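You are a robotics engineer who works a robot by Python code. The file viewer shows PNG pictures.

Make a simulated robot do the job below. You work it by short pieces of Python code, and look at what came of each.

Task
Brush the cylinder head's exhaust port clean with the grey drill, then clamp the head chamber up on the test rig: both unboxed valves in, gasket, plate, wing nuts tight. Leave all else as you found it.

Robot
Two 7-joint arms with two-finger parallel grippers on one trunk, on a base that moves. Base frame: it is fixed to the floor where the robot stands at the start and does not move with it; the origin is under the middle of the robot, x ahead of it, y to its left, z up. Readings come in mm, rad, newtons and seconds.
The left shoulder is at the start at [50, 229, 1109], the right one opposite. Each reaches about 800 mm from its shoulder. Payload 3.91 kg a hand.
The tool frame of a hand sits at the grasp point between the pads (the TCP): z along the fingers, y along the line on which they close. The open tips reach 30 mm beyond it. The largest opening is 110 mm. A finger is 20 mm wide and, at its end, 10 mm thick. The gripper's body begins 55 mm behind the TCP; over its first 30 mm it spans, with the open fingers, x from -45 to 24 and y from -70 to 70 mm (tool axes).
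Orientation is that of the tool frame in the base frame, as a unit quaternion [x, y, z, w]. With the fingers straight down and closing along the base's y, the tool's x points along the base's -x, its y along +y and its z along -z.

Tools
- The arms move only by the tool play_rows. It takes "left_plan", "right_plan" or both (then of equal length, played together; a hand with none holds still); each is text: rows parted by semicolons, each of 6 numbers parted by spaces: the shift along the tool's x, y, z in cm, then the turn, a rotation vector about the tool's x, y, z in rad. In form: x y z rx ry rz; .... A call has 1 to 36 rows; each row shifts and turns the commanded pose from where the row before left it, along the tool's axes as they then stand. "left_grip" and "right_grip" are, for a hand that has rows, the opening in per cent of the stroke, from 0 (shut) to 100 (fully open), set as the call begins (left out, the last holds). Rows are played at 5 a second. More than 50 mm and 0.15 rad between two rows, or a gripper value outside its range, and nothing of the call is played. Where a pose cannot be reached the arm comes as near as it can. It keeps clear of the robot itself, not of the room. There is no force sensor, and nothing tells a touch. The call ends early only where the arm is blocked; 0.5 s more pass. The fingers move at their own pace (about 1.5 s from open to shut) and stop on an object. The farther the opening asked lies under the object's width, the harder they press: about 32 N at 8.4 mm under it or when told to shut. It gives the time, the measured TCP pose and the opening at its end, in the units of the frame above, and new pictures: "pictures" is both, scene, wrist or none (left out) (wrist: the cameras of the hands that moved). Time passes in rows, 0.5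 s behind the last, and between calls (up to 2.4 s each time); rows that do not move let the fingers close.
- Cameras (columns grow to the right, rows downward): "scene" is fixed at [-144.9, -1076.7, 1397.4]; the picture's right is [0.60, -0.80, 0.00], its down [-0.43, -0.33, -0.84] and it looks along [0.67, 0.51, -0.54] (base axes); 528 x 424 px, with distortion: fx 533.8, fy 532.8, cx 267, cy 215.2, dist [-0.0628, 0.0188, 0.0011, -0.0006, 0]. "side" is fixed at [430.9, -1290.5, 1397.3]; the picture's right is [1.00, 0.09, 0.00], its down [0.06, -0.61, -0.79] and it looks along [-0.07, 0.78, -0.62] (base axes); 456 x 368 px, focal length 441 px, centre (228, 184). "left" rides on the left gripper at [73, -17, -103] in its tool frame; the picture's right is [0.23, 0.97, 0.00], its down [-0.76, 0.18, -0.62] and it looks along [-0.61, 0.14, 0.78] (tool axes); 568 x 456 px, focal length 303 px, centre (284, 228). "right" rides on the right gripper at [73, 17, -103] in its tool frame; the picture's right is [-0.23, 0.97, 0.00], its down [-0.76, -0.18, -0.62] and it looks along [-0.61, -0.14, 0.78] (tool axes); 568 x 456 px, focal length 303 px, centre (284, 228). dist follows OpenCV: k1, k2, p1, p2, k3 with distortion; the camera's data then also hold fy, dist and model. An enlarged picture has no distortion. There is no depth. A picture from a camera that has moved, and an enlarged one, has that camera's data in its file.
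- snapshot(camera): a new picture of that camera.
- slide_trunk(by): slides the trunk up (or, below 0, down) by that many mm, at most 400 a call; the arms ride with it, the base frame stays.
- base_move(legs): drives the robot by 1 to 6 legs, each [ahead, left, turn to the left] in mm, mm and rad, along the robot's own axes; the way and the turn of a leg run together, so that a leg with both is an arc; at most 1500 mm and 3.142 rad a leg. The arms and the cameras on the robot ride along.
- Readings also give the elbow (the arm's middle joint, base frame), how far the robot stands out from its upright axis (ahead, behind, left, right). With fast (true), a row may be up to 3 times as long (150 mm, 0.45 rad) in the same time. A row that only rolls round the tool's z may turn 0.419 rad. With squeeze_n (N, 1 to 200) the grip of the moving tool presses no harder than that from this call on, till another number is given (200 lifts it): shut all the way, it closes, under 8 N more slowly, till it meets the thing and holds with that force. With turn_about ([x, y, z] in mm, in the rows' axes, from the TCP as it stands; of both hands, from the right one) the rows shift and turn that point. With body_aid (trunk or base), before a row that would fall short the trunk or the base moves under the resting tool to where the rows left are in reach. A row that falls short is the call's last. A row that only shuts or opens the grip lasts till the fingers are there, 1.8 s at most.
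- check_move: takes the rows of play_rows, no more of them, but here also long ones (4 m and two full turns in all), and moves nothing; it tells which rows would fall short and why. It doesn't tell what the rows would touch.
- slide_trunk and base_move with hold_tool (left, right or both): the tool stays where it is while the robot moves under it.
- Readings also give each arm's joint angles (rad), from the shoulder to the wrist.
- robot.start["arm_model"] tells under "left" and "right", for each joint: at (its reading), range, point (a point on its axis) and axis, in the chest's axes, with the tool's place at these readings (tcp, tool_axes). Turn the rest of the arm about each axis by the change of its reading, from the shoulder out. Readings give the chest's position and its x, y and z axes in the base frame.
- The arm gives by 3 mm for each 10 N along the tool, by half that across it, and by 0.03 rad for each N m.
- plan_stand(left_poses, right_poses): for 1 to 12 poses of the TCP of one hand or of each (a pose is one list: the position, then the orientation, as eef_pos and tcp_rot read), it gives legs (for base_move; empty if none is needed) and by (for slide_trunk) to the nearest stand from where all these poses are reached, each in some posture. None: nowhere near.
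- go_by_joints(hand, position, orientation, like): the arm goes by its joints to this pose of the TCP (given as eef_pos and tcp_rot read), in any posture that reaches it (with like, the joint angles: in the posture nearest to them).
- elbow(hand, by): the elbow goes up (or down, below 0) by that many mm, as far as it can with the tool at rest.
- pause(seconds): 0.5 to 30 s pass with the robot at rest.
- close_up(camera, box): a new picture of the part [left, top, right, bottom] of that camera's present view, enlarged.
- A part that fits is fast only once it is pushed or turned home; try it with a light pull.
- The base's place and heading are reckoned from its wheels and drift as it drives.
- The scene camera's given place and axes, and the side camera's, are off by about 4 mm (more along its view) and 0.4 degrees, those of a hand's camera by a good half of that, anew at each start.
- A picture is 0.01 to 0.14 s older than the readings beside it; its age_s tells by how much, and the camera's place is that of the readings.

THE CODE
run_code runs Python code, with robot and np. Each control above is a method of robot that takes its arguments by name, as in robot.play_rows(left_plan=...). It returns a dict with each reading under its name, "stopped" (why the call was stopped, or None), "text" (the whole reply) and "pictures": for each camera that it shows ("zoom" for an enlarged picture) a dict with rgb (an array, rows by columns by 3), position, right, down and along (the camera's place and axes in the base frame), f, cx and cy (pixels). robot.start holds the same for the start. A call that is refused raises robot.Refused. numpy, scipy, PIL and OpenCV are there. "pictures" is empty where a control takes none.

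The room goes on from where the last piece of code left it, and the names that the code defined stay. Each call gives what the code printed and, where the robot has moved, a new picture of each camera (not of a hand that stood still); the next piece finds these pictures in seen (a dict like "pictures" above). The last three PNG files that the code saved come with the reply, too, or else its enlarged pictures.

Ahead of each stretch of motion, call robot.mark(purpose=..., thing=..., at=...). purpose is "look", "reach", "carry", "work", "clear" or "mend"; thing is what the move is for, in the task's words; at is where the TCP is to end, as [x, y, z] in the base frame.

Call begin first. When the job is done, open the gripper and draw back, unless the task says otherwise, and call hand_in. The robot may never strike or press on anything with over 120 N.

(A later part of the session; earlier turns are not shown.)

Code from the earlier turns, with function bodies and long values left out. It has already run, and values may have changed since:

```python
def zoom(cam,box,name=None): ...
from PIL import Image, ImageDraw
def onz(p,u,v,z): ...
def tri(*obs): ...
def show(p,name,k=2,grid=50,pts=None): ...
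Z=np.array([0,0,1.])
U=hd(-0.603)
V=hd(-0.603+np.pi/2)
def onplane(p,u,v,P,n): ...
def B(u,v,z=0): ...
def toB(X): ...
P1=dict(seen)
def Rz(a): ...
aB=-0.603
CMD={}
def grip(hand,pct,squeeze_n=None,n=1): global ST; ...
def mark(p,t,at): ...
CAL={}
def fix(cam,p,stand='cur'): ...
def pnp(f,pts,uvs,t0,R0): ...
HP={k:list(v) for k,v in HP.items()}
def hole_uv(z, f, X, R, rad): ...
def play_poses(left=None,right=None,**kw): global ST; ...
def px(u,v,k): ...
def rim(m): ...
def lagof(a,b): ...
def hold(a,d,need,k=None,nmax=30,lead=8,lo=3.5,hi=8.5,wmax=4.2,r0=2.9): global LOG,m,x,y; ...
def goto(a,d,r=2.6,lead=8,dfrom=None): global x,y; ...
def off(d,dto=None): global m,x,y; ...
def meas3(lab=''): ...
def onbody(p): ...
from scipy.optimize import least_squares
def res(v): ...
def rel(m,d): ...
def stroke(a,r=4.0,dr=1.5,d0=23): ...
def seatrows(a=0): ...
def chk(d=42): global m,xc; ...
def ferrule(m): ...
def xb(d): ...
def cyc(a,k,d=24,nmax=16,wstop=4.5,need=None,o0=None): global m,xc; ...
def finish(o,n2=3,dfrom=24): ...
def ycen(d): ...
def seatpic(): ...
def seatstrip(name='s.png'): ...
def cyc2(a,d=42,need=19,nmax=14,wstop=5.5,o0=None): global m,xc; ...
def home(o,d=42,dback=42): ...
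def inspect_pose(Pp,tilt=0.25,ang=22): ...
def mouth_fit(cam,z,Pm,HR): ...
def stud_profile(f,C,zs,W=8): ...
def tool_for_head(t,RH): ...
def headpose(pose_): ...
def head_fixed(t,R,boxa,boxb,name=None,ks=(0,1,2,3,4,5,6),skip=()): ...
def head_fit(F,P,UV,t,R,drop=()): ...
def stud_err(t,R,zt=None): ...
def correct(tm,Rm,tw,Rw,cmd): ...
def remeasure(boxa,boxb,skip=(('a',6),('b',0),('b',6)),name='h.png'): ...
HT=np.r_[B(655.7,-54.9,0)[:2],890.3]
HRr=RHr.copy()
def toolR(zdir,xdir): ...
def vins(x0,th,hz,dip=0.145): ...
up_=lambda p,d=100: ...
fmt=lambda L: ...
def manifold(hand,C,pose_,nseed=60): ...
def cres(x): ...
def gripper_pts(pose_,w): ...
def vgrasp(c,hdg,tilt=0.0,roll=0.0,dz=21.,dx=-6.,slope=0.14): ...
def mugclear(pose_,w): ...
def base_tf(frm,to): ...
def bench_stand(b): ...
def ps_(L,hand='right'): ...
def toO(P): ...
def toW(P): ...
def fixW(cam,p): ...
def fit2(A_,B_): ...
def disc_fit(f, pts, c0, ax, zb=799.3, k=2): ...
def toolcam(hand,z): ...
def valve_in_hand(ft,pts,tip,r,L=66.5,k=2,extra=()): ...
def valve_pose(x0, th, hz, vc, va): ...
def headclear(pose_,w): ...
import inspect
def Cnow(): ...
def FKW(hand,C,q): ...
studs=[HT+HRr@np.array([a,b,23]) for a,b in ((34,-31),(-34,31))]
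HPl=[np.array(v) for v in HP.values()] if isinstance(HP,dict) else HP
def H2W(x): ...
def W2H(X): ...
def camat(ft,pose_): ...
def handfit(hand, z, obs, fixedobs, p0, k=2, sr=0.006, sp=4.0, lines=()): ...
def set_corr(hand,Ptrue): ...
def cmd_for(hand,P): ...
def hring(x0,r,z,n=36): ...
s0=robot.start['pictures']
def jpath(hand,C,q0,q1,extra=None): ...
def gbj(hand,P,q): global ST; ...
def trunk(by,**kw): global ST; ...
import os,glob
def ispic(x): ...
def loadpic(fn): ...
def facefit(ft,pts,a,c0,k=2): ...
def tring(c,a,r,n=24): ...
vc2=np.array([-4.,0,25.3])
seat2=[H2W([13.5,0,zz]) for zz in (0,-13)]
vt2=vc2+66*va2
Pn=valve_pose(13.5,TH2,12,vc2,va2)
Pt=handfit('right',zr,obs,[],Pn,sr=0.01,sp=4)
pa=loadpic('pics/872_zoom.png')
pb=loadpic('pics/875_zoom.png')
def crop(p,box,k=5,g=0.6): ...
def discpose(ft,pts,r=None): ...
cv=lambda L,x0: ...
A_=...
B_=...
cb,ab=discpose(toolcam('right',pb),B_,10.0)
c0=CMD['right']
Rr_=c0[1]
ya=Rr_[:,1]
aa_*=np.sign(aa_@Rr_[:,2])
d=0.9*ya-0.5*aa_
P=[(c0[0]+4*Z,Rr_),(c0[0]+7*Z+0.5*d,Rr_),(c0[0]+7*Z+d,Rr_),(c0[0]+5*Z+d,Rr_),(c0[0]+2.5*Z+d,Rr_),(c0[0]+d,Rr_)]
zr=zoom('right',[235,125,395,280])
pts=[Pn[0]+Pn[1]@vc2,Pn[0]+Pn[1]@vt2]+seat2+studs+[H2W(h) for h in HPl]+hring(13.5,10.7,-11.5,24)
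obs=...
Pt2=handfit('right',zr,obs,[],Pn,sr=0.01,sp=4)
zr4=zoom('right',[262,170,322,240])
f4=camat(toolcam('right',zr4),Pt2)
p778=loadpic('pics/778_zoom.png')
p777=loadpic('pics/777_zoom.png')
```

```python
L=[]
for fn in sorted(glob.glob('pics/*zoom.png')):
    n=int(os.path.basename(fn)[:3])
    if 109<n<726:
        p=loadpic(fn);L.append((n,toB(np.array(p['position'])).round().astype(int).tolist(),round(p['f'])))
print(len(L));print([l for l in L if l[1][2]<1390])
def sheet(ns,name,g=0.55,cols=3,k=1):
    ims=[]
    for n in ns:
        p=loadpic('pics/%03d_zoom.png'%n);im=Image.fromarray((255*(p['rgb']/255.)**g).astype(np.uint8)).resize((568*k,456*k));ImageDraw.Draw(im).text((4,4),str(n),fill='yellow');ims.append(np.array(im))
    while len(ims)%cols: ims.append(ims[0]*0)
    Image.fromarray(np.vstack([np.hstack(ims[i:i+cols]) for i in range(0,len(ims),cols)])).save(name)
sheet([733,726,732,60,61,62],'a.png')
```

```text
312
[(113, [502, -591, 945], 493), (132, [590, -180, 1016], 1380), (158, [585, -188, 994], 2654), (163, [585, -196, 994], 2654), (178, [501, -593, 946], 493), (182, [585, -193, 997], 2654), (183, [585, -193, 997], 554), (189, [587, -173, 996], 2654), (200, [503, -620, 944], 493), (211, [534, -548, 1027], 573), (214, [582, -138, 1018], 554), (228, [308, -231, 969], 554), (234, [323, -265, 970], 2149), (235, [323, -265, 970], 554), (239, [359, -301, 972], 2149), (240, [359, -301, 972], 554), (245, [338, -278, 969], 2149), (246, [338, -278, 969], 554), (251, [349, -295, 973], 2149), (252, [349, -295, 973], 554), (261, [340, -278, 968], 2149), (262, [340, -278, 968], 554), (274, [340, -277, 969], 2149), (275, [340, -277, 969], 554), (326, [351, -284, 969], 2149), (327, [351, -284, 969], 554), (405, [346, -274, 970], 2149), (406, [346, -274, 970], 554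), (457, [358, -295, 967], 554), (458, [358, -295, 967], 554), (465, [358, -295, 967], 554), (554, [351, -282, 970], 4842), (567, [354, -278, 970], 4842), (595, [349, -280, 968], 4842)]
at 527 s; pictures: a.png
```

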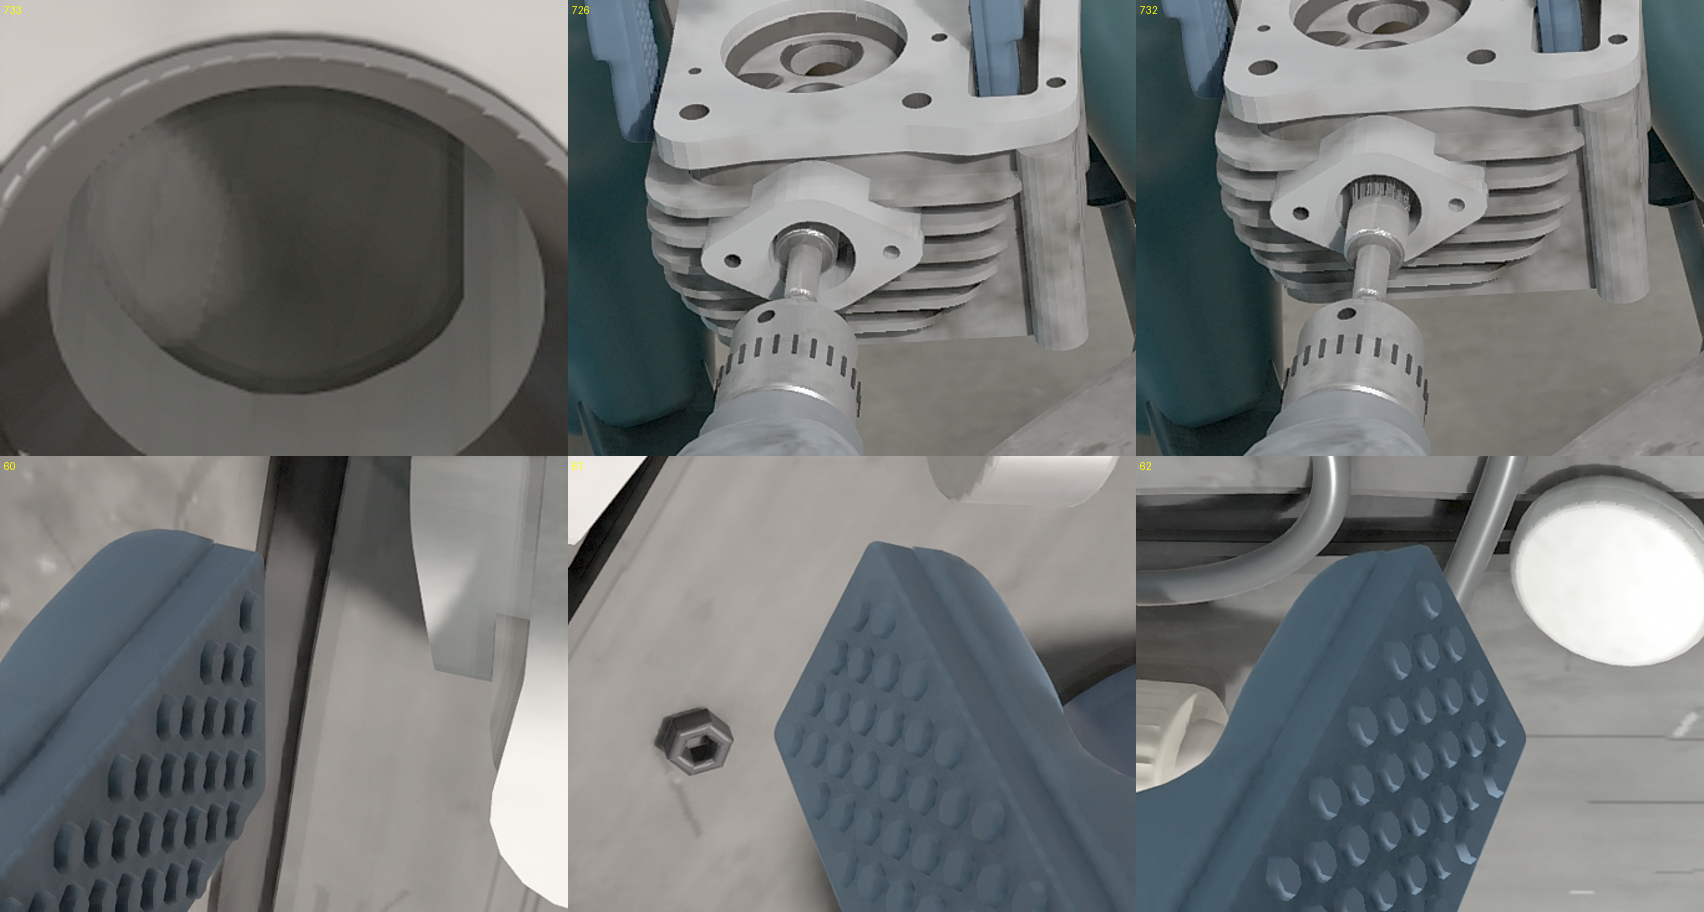

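```python
p57=loadpic('pics/057_zoom.png');p58=loadpic('pics/058_zoom.png')
q=dict(p57);q['rgb']=(255*(p57['rgb']/255.)**0.9).astype(np.uint8);show(q,'a.png',k=2)
Image.fromarray(np.hstack([crop(p58,(300,150,440,290),6,0.4),crop(p58,(110,95,250,235),6,0.4)])).save('b.png')
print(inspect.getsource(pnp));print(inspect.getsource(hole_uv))
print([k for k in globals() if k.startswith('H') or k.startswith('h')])
```

```text
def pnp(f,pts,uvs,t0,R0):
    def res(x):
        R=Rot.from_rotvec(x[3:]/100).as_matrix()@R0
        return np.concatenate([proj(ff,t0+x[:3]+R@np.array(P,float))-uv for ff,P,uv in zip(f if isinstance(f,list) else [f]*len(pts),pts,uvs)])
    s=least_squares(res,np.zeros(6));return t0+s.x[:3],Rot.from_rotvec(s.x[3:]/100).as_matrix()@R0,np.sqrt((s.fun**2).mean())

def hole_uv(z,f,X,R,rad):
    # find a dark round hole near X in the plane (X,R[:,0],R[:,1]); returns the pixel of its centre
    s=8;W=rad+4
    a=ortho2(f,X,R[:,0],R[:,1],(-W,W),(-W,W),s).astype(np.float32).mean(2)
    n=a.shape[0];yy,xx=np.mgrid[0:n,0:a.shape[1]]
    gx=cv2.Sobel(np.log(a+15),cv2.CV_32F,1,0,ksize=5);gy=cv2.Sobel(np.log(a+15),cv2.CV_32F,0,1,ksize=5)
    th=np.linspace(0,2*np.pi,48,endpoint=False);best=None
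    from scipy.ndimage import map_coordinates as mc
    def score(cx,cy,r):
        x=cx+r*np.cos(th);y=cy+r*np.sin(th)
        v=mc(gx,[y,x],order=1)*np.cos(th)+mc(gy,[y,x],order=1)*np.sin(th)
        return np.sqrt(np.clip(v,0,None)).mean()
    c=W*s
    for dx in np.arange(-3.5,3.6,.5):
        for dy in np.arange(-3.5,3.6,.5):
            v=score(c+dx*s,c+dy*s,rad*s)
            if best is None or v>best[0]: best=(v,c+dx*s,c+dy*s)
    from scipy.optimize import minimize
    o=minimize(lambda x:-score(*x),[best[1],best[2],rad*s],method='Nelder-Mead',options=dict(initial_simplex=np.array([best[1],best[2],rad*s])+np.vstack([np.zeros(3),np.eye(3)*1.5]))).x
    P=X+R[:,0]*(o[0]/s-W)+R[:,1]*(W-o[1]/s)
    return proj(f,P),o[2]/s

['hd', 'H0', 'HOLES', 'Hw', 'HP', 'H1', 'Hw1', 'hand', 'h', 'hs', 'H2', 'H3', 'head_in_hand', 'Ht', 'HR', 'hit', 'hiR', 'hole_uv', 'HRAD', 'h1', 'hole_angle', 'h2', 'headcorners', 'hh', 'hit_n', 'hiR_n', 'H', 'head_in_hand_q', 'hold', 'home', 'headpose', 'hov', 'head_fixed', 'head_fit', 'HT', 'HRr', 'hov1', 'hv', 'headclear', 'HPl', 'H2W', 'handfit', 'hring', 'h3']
at 527 s; pictures: a.png, b.png
```

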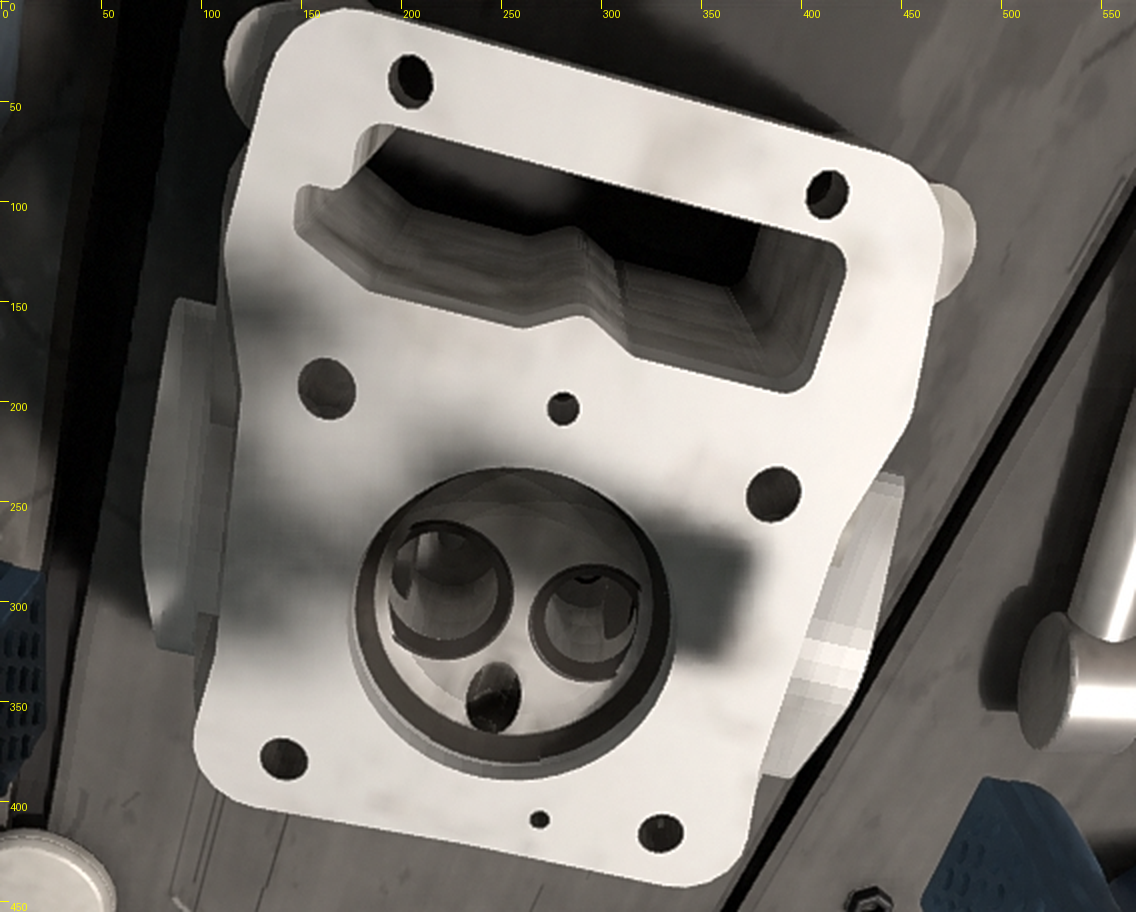

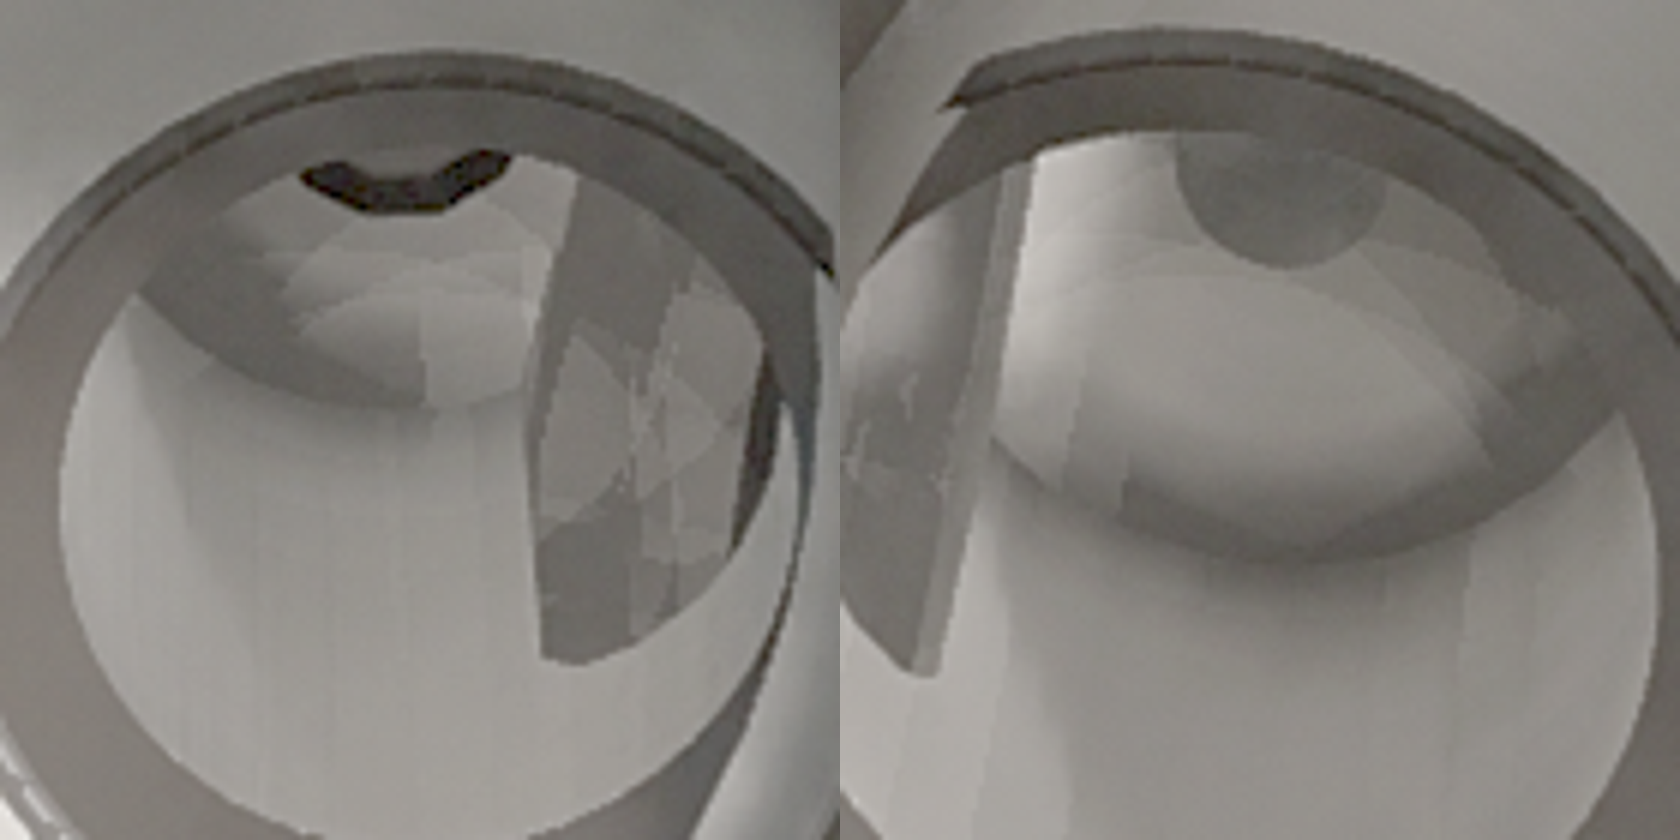

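```python
def inhead(p,t,R):
    f=dict(p);f['position']=R.T@(np.array(p['position'])-t)
    for k in('right','down','along'): f[k]=R.T@np.array(p[k])
    return f
ids=[0,1,2,3,4,5,6,7]
uv57=[(284,759),(661,833),(773,494),(327,388),(563,408),(827,194),(411,81),(540,819)]
t,R,e=pnp(p57,[HP[i] for i in ids],[px(*u,2) for u in uv57],B(750,-480,878),Rz(aB-1.57+0.0));print(e,toB(t),R[:,2])
f58=inhead(p58,t,R);print(f58['position'])
ids7=[0,2,4,5,6,7];uv77=[(224,88),(608,786),(708,537),(887,802),(1026,368),(157,508)]
t7,R7,e=pnp(p777,[HP[i] for i in ids7],[px(*u,2) for u in uv77],HT,HRr);print(e)
f78=inhead(p778,t7,R7);print(f78['position'])
c6=lambda u,v,x0,y0:(x0+(u+.5)/6-.5,y0+(v+.5)/6-.5)
for zz in (-35,-38,-41,-44,-47,-50):
    a=onz(f58,*c6(400,215,300,150),zz);a2=onz(f58,*c6(400,180,300,150),zz);b=onz(f58,*c6(1290-840,268,110,95),zz)
    cE=onz(f78,*c6(404,370,200,280),zz);rE=np.linalg.norm(onz(f78,*c6(541,370,200,280),zz)-cE)
    cI=onz(f78,*px(607,290,2),zz);rI=np.linalg.norm(onz(f78,*px(643,290,2),zz)-cI)
    print(zz,'exh ring far edge',a[:2].round(1),a2[:2].round(1),'centre',cE[:2].round(1),'r %.2f'%rE,'| in',b[:2].round(1),cI[:2].round(1),'r %.2f'%rI)
print('seat centres',onz(f78,*px(529,695,2),-11.5),onz(f78,*px(610,283,2),-11.5))
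```

```text
0.16085232802216443 [ 785.2 -510.7  872.3] [0. 0. 1.]
[-14.4  84.8 198.2]
0.15715627518973224
[ -1.    0.2 195.6]
-35 exh ring far edge [14. -2.] [13.8 -1.2] centre [13.6  0.1] r 3.22 | in [-11.7  -1.2] [-12.1   0.1] r 2.43
-38 exh ring far edge [14.4 -3.1] [14.2 -2.3] centre [13.8  0.1] r 3.26 | in [-11.7  -2.3] [-12.2   0.1] r 2.46
-41 exh ring far edge [14.8 -4.2] [14.6 -3.4] centre [13.9  0.1] r 3.30 | in [-11.7  -3.4] [-12.4   0.1] r 2.49
-44 exh ring far edge [15.1 -5.3] [14.9 -4.5] centre [14.1  0.1] r 3.35 | in [-11.6  -4.5] [-12.5   0.1] r 2.53
-47 exh ring far edge [15.5 -6.5] [15.3 -5.6] centre [14.3  0.1] r 3.39 | in [-11.6  -5.6] [-12.7   0.1] r 2.56
-50 exh ring far edge [15.9 -7.6] [15.7 -6.7] centre [14.5  0.1] r 3.43 | in [-11.6  -6.7] [-12.8   0.1] r 2.59
seat centres [ 12.9  -0.1 -11.5] [-11.4   0.2 -11.5]
at 527 s; pictures: none, as the robot has not moved
```

```python
mark('clear','exhaust valve',CMD['right'][0])
grip('right',27)
zr=zoom('right',[235,125,395,280])
show(camat(toolcam('right',zr),Pn)|{'rgb':(255*(zr['rgb']/255.)**0.6).astype(np.uint8)},'b.png',k=2,pts=studs+[H2W(h) for h in HPl]+[H2W([13.5,0,zz]) for zz in (16,10,0,-10,-20)])
```

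```text
stopped: None
right B[673.6 -79.9 911.7] w=30.0 q=[ 1.52  0.13 -2.1   1.54 -2.1  -0.48  0.43] elb=[ 686.2 -521.7 1085.3] errB=[-0.2 -0.5 -0.3] rot(mrad,B)=[2.3 2.9 3.5]
at 528 s; pictures: scene, right, side, b.png
```

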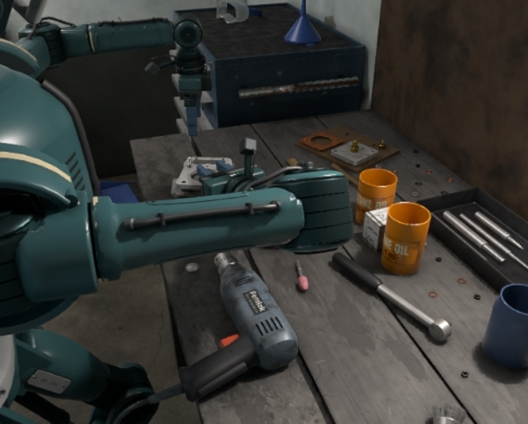

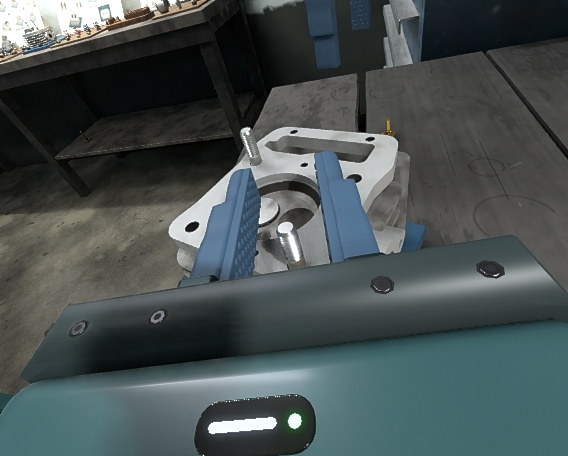

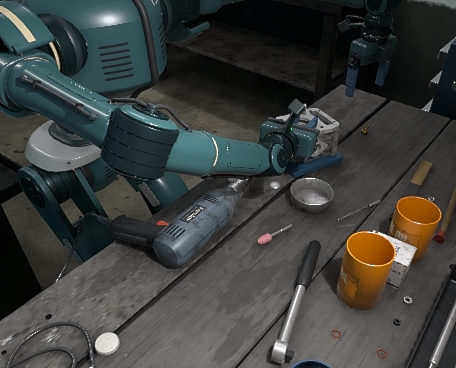

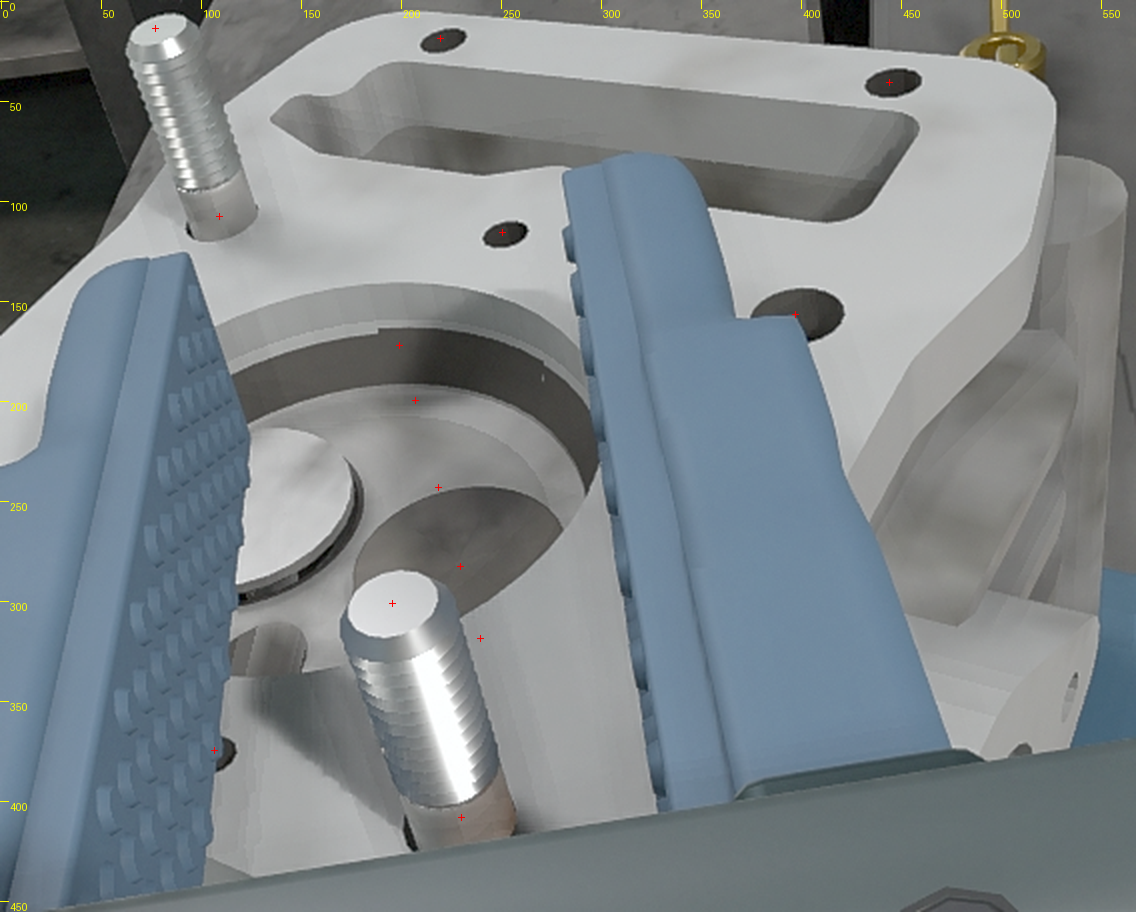

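```python
obs=[(H2W([27.9,69.9,0]),(893,82)),(H2W([-28.1,69.9,0]),(443,40)),(H2W([34,31,0]),(797,315)),(H2W([34,-31,23]),(394,604)),(H2W([-34,31,23]),(158,29)),(H2W([-0.1,35.9,0]),(505,234))]
Pt3=handfit('right',zr,obs,[],Pn,sr=0.01,sp=4)
zr5=zoom('right',[255,186,325,242])
f5=camat(toolcam('right',zr5),Pt3);f5['rgb']=(255*(zr5['rgb']/255.)**0.6).astype(np.uint8)
show(f5,'a.png',k=2,pts=hring(13.3,10.0,-9.5,24)+hring(-12.3,11.5,-9.7,24))
```

```text
d(head) [-0.12, 0.01, 0.06] rot mrad [-0.4, 2.9, 2.2] res [-0.4, 0.3, -0.1, -0.2, 0.5, -0.0, -0.1, -0.0, -0.1, 0.1, 0.2, -0.2, -0.0, 0.0, 0.0, 0.2, 0.2, 0.2]
at 528 s; pictures: a.png
```

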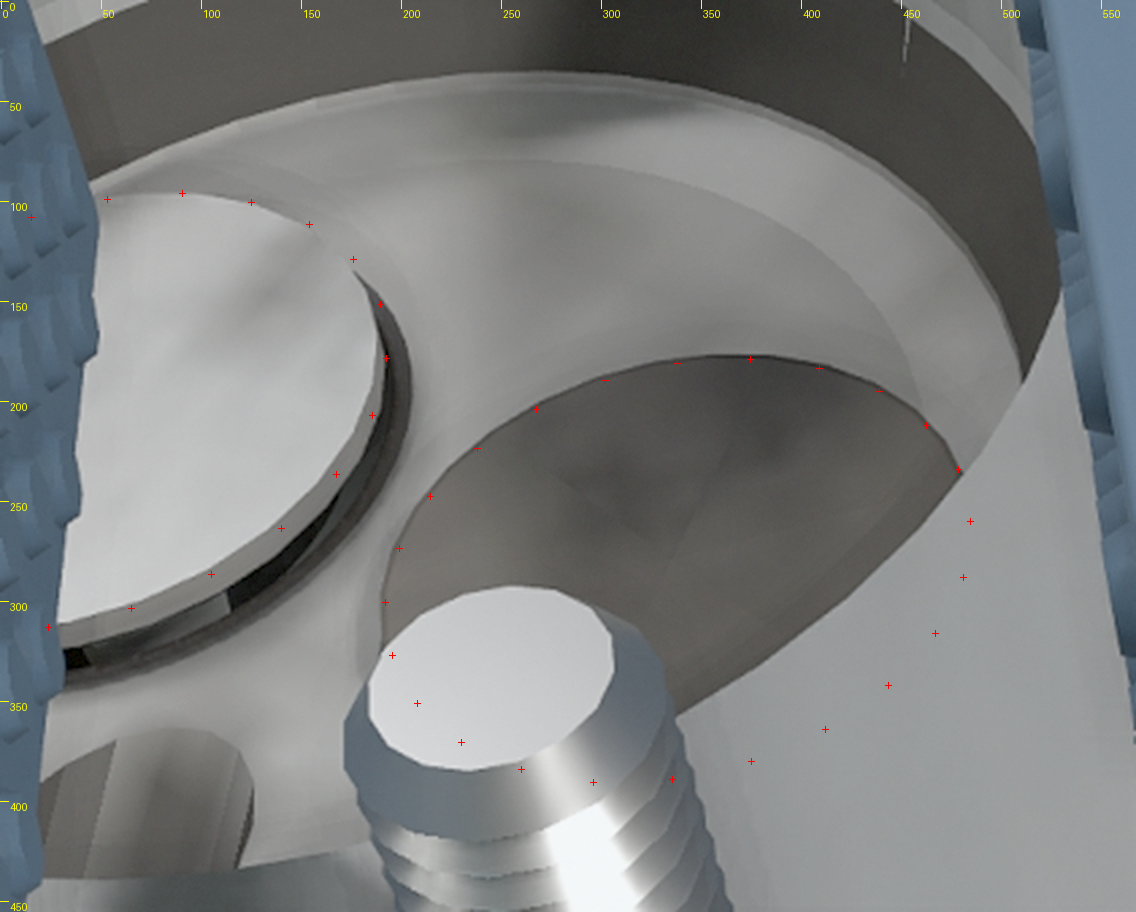

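```python
zg=zoom('scene',[288,118,408,182]);fg=fixW('scene',zg);fg['rgb']=(255*(zg['rgb']/255.)**0.6).astype(np.uint8);show(fg,'a.png',k=2)
zn=zoom('left',[195,145,265,200]);fn_=fixW('left',zn);fn_['rgb']=(255*(zn['rgb']/255.)**0.6).astype(np.uint8);show(fn_,'b.png',k=2)
p=loadpic('pics/829_right.png');p2=loadpic('pics/822_right.png')
Image.fromarray(np.hstack([crop(p2,(430,50,568,200),6,0.6),crop(p,(430,30,568,180),6,0.6)])).save('c.png')
```

```text
at 528 s; pictures: a.png, b.png, c.png
```

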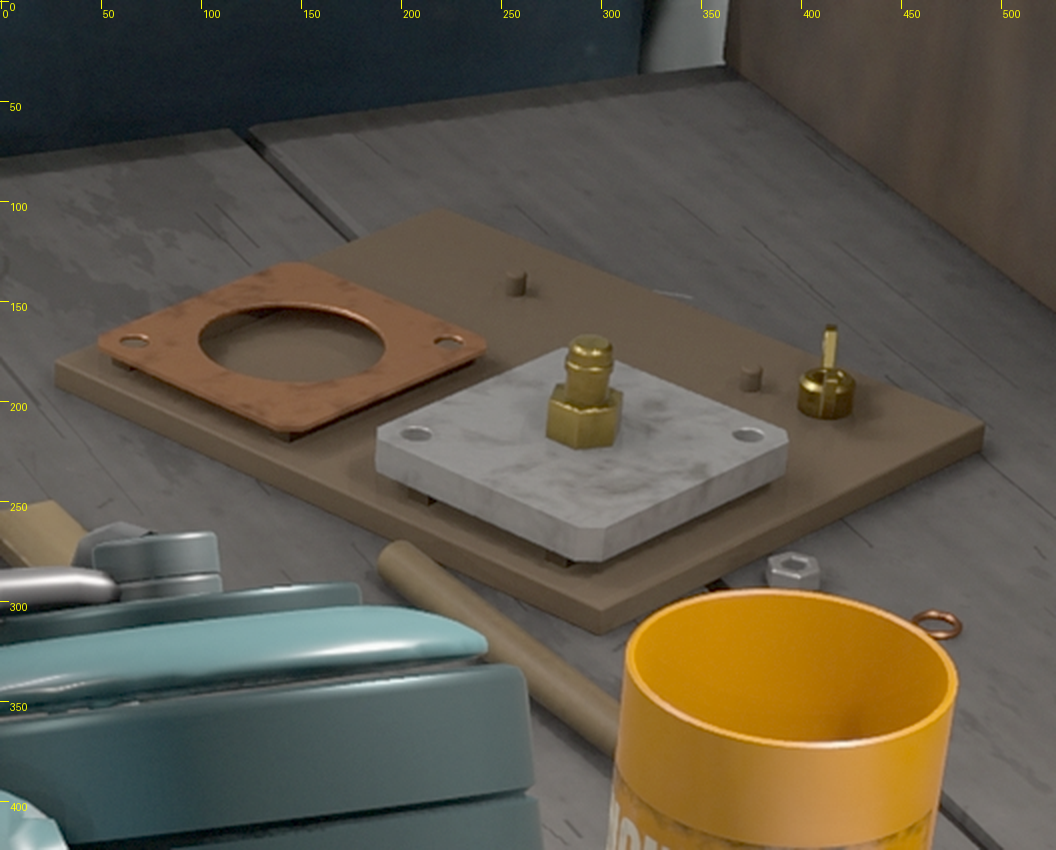

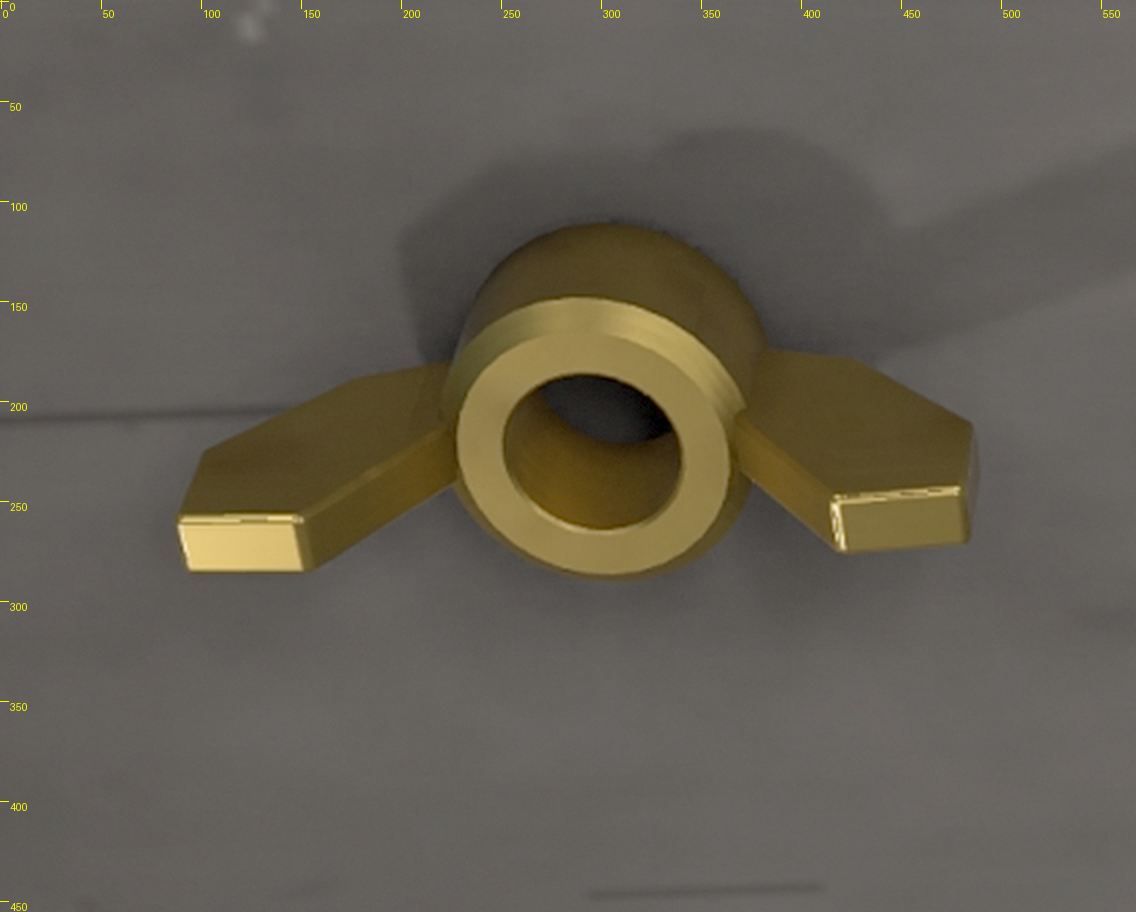

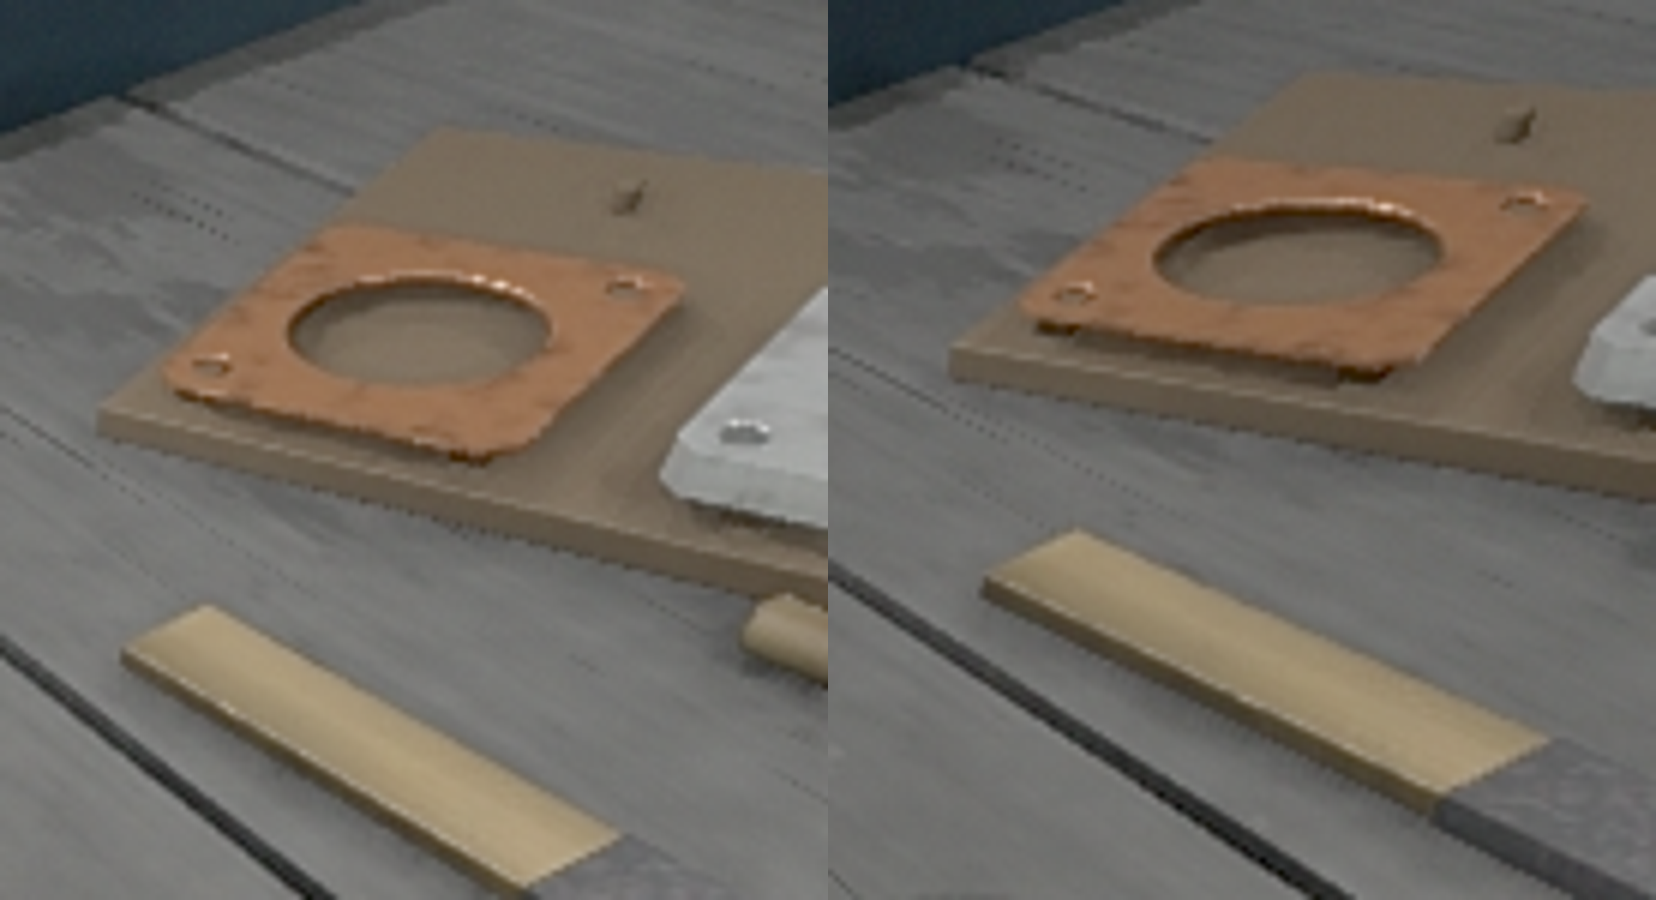

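```python
f822=fixW('right',p2);f829=fixW('right',p)
c822=lambda u,v:c6(u,v,430,50);c829=lambda u,v:c6(u-828,v,430,30)
def t3(a,b,c):
    o=[(fg,*px(*a,2))]+([(f822,*c822(*b))] if b else [])+([(f829,*c829(*c))] if c else [])
    return tri(*o)
for nm,a,b,c in (('g hole L',(134,342),(211,366),(1075,294)),('g hole R',(448,342),(624,288),(1523,201)),('g bore',(292,343),(420,331),(1299,252)),('p hole L',(416,433),(744,432),None),('board corner top',(55,364),(98,411),(948,347)),('board corner bot',(55,385),(98,433),(948,377)),('board far',(440,209),(440,127),(1308,71)),('peg',(516,275),(632,188),(1520,113))):
    X,r=t3(a,b,c);print(nm,toB(X),r)
for zz in (812,814,816,818,820,822,824,826,828):
    A_,B_=[onz(fg,*px(*uv,2),zz) for uv in ((134,342),(448,342))];C_,D_=[onz(fg,*px(*uv,2),zz) for uv in ((416,433),(748,435))]
    print(zz,toB(A_),toB(B_),'%.1f'%np.linalg.norm(A_-B_),'|',toB(C_),toB(D_),'%.1f'%np.linalg.norm(C_-D_))
```

```text
g hole L [965.7 191.4 815. ] [5.4, 2.9, 2.5]
g hole R [1052.6  161.5  815.7] [5.6, 2.9, 2.7]
g bore [1008.5  174.1  815.8] [5.1, 2.8, 2.3]
p hole L [1011.3   92.6  822.5] [3.7, 3.7]
board corner top [947.1 207.  803.6] [5.2, 2.4, 3.0]
board corner bot [947.1 205.6 797.3] [5.2, 3.0, 2.4]
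board far [1098.5  267.9  808.6] [6.6, 3.6, 3.0]
peg [1093.   201.1  814.1] [5.4, 3.0, 2.4]
812 [962.8 186.  812. ] [1049.9  156.8  812. ] 91.9 | [1016.3  104.9  812. ] [1104.4   74.1  812. ] 93.3
814 [961.2 182.  814. ] [1048.  153.  814.] 91.6 | [1014.5  101.2  814. ] [1102.3   70.5  814. ] 93.0
816 [959.5 178.1 816. ] [1046.1  149.1  816. ] 91.3 | [1012.7   97.5  816. ] [1100.2   66.9  816. ] 92.7
818 [957.9 174.1 818. ] [1044.2  145.3  818. ] 91.0 | [1010.9   93.8  818. ] [1098.1   63.3  818. ] 92.4
820 [956.3 170.1 820. ] [1042.3  141.4  820. ] 90.7 | [1009.1   90.1  820. ] [1096.    59.8  820. ] 92.1
822 [954.7 166.2 822. ] [1040.3  137.5  822. ] 90.3 | [1007.3   86.4  822. ] [1093.9   56.2  822. ] 91.7
824 [953.  162.2 824. ] [1038.4  133.7  824. ] 90.0 | [1005.5   82.7  824. ] [1091.8   52.6  824. ] 91.4
826 [951.4 158.3 826. ] [1036.5  129.8  826. ] 89.7 | [1003.7   79.1  826. ] [1089.7   49.   826. ] 91.1
828 [949.8 154.3 828. ] [1034.6  125.9  828. ] 89.4 | [1001.8   75.4  828. ] [1087.5   45.4  828. ] 90.8
at 528 s; pictures: none, as the robot has not moved
```

```python
def gp(uv,z): return toB(onz(fg,*px(*uv,2),z))
print('gasket corners',[gp(uv,813)[:2].round().tolist() for uv in ((88,345),(290,258),(497,346),(292,436))])
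print('plate corners',[gp(uv,822)[:2].round().tolist() for uv in ((362,436),(575,344),(803,437),(585,536))])
print('board',[gp(uv,807)[:2].round().tolist() for uv in ((55,364),(440,209),(984,425),(601,609))])
print('nut2',gp((826,406),807),gp((827,378),817),'wing tops',gp((831,327),829),gp((830,375),829),'pegs',gp((516,290),807),gp((751,384),807))
print('nipple top',[gp((590,346),zz) for zz in (850,855,860)],'stick',gp((395,560),805))
# nut 1
for zz in (808,810,812):
    a,b=onz(fn_,*px(457,445,2),zz),onz(fn_,*px(730,460,2),zz);c_,d_=onz(fn_,*px(503,447,2),zz),onz(fn_,*px(682,455,2),zz)
    print(zz,toB((a+b)/2),'top dia %.1f bore %.1f'%(np.linalg.norm(a-b),np.linalg.norm(c_-d_)))
a,b=onz(fn_,*px(462,370,2),799.3),onz(fn_,*px(768,370,2),799.3);print('base',toB((a+b)/2),np.linalg.norm(a-b),toB(onz(fn_,*px(610,222,2),799.3)))
for zz in (817,819,821,823):
    W_=[onz(fn_,*px(*uv,2),zz) for uv in ((184,545),(307,545),(838,524),(966,515))];print(zz,toB(sum(W_)/4),'outer %.1f inner %.1f'%(np.linalg.norm(W_[0]-W_[3]),np.linalg.norm(W_[1]-W_[2])),'heading',np.arctan2((W_[3]-W_[0])@V,(W_[3]-W_[0])@U))
```

```text
gasket corners [[948.0, 186.0], [1028.0, 224.0], [1061.0, 148.0], [982.0, 112.0]]
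plate corners [[992.0, 89.0], [1074.0, 125.0], [1108.0, 50.0], [1024.0, 16.0]]
board [[939.0, 189.0], [1093.0, 256.0], [1176.0, 67.0], [1024.0, 2.0]]
nut2 [1139.7   92.8  807. ] [1137.7   90.9  817. ] wing tops [1141.6   98.5  829. ] [1126.    70.3  829. ] pegs [1089.6  193.5  807. ] [1126.1  112.6  807. ]
nipple top [array([1049.1,   68.8,  850. ]), array([1044. ,   59.3,  855. ]), array([1038.9,   49.7,  860. ])] stick [985.2  48.4 805. ]
808 [729.2 147.7 808. ] top dia 13.6 bore 8.9
810 [728.1 148.1 810. ] top dia 13.5 bore 8.9
812 [727.1 148.5 812. ] top dia 13.4 bore 8.8
base [729.1 147.6 799.3] 15.778857041143418 [720.9 148.6 799.3]
817 [728.7 148.  817. ] outer 38.3 inner 26.0 heading 1.574559821663061
819 [727.6 148.4 819. ] outer 37.9 inner 25.8 heading 1.57455982166306
821 [726.5 148.9 821. ] outer 37.6 inner 25.5 heading 1.5745598216630583
823 [725.4 149.3 823. ] outer 37.2 inner 25.3 heading 1.57455982166306
at 528 s; pictures: none, as the robot has not moved
```

```python
seenb=set()
for k_,v_ in list(globals().items()):
    if isinstance(v_,dict) and 'robot x, y, heading' in v_:
        b=tuple(np.round(bench_stand(v_['robot x, y, heading']),2));
        print(k_,v_.get('clock'),b,v_['stands out'],v_['chest position'][2],v_.get('stopped'))
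print(CAL['st'].keys() if isinstance(CAL['st'],dict) else len(CAL['st']))
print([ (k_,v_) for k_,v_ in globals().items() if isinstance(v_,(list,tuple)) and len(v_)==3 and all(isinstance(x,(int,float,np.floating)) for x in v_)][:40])
print(sorted(glob.glob('../*'))[:20])
```

```text
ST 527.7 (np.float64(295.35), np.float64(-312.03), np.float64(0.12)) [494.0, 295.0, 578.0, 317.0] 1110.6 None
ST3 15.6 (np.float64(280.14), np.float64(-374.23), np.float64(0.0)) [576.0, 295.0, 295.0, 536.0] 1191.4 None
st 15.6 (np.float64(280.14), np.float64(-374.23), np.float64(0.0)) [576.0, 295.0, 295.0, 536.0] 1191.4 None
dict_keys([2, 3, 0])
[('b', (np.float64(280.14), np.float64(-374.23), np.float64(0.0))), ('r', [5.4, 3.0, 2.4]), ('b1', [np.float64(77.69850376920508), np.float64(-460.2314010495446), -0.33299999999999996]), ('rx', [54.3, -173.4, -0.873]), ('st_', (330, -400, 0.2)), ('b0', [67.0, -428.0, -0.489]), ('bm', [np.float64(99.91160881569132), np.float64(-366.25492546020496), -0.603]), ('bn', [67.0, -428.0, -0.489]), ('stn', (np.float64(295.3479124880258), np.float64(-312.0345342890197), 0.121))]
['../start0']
at 528 s; pictures: none, as the robot has not moved
```

```python
ims=[s0['left'],s0['right'],P1['left'],P1['right']]
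a=[(255*(p['rgb']/255.)**0.5).astype(np.uint8) for p in ims]
Image.fromarray(np.vstack([np.hstack(a[:2]),np.hstack(a[2:])])).resize((1704,1368),Image.LANCZOS).save('a.png')
for p in ims: print(toB(np.array(p['position'])).round(),toB(np.array(p['along'])*100).round())
```

```text
[ 307.  158. 1118.] [ 42.  46. -78.]
[ 416. -162. 1144.] [ 58.  23. -78.]
[ 314. -141. 1117.] [ 62.  -4. -78.]
[ 136. -426. 1144.] [ 54. -31. -78.]
at 528 s; pictures: a.png
```

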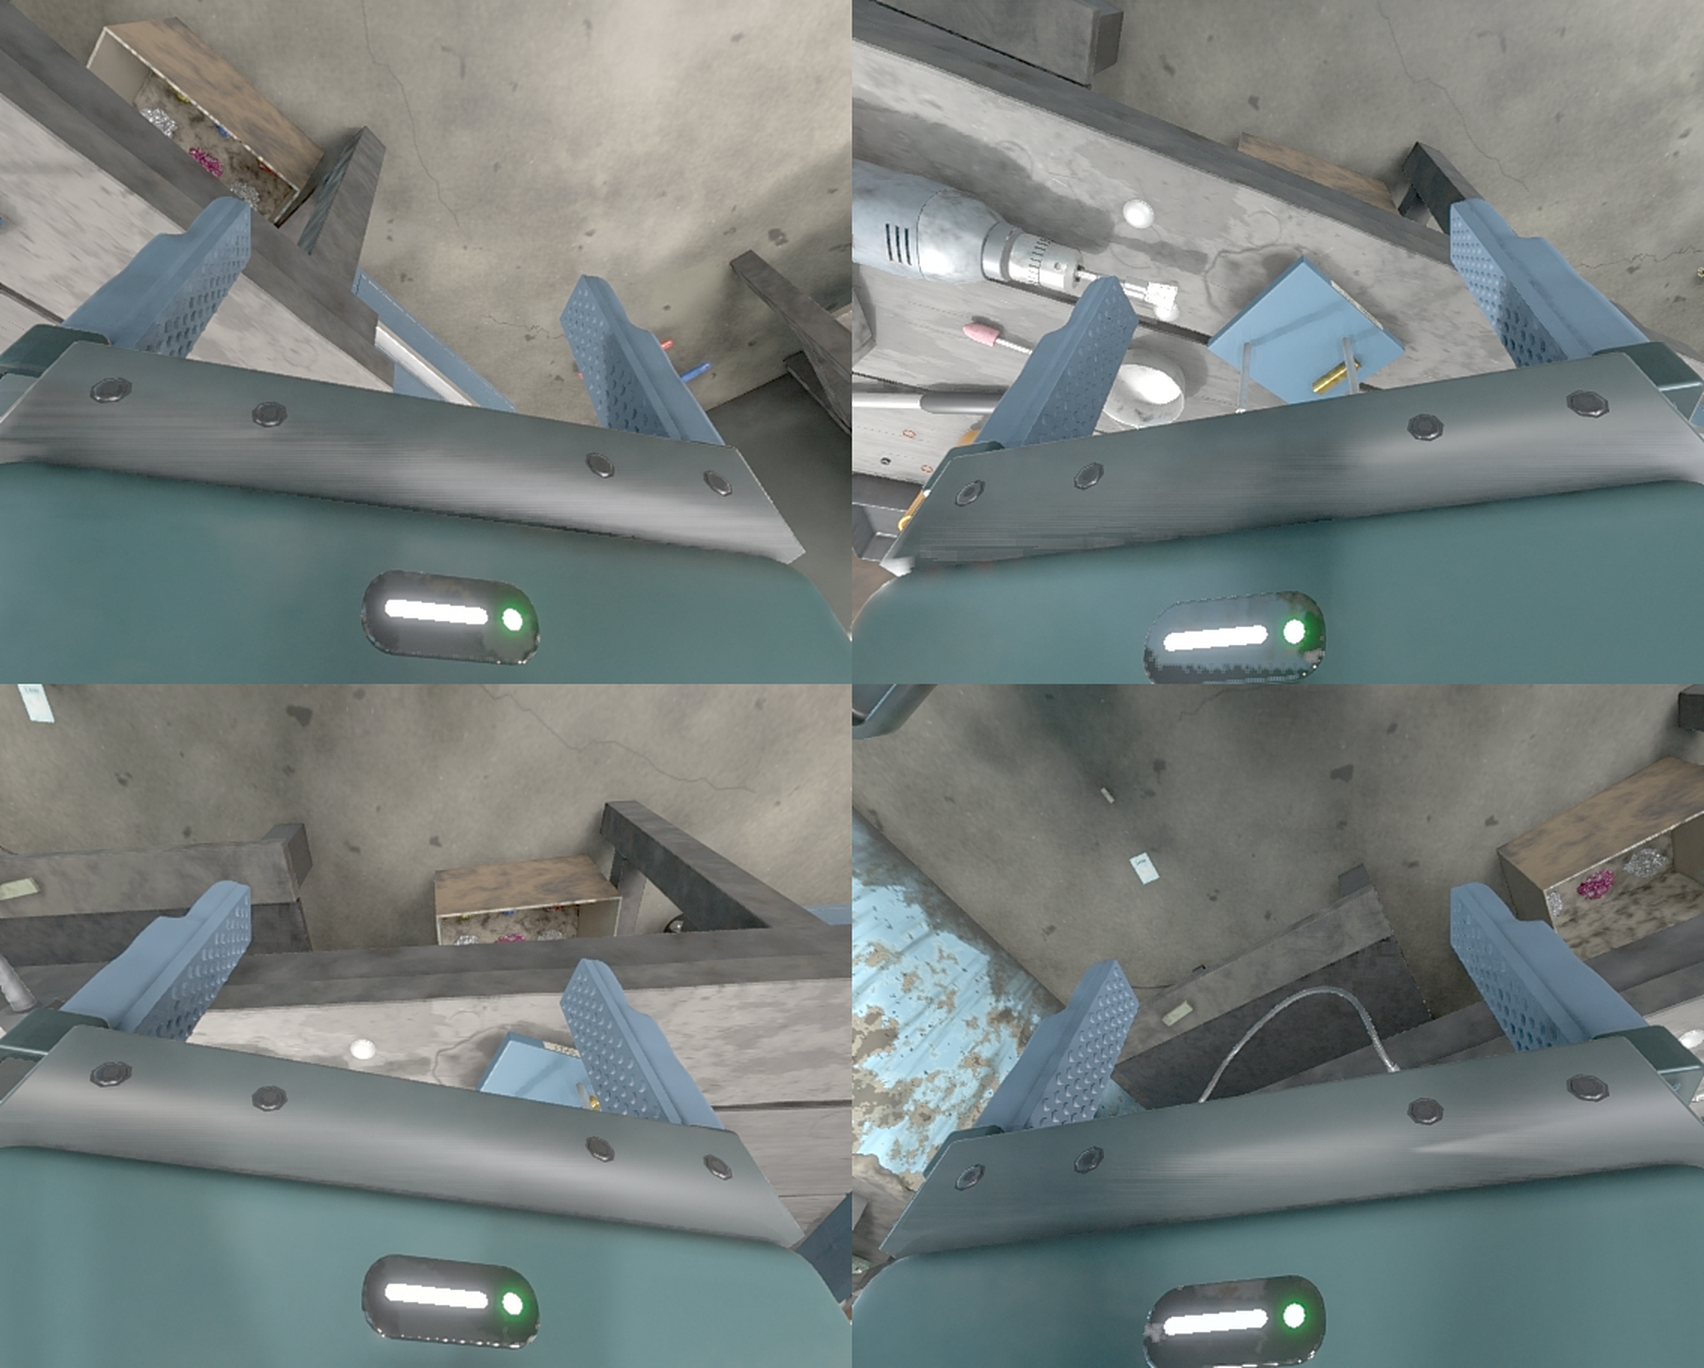

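```python
pL=P1['left'];pR=P1['right']
cl=lambda u,v:px(u,v-684,1.5);cr=lambda u,v:px(u-852,v-684,1.5)
for nm,uv in (('shelf leg foot L',(303,824)),('shelf leg foot R',(274,826)),('box bottom R',(436,872)),('box bottom L',(588,856)),('leg foot R',(606,802)),('leg foot L',(635,801))):
    print(nm,toB(onz(pL,*cl(*uv),0)))
for nm,a,b in (('shelf leg foot',(303,824),(1362,865)),('shelf low corner',(293,843),(1375,889)),('shelf top corner',(300,901),(1393,935)),('box top R',(437,917),(1545,890)),('box bot R',(436,872),(1498,850))):
    X,r=tri((pL,*cl(*a)),(pR,*cr(*b)));print(nm,toB(X),r)
print([toB(onz(pR,*cr(1140,1020),z)).round() for z in (0,50,100,150)])
print('drum',[toB(onz(pR,*cr(1060,1005),z)).round() for z in (0,200,400,600)],[toB(onz(pR,*cr(860,820),z)).round() for z in (0,200,400,600)])
```

```text
shelf leg foot L [ 585.3 -444.6    0. ]
shelf leg foot R [ 585.4 -513.     0. ]
box bottom R [ 716.7 -142.     0. ]
box bottom L [701.  227.4   0. ]
leg foot R [582.1 248.9   0. ]
leg foot L [584.1 313.8   0. ]
shelf leg foot [ 581.  -440.5   11.6] [1.7, 1.7]
shelf low corner [ 584.8 -432.8  155.3] [2.5, 2.5]
shelf top corner [ 697.1 -438.9  182.6] [1.9, 1.9]
box top R [ 705.6 -143.   273.7] [2.8, 2.8]
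box bot R [ 707.1 -141.1   22.1] [1.7, 1.7]
[array([  687., -1250.,     0.]), array([  663., -1214.,    50.]), array([  639., -1178.,   100.]), array([  614., -1142.,   150.])]
drum [array([  517., -1426.,     0.]), array([  451., -1251.,   200.]), array([  384., -1076.,   400.]), array([ 317., -901.,  600.])] [array([ -106., -1427.,     0.]), array([  -63., -1252.,   200.]), array([  -21., -1077.,   400.]), array([  21., -902.,  600.])]
at 528 s; pictures: none, as the robot has not moved
```

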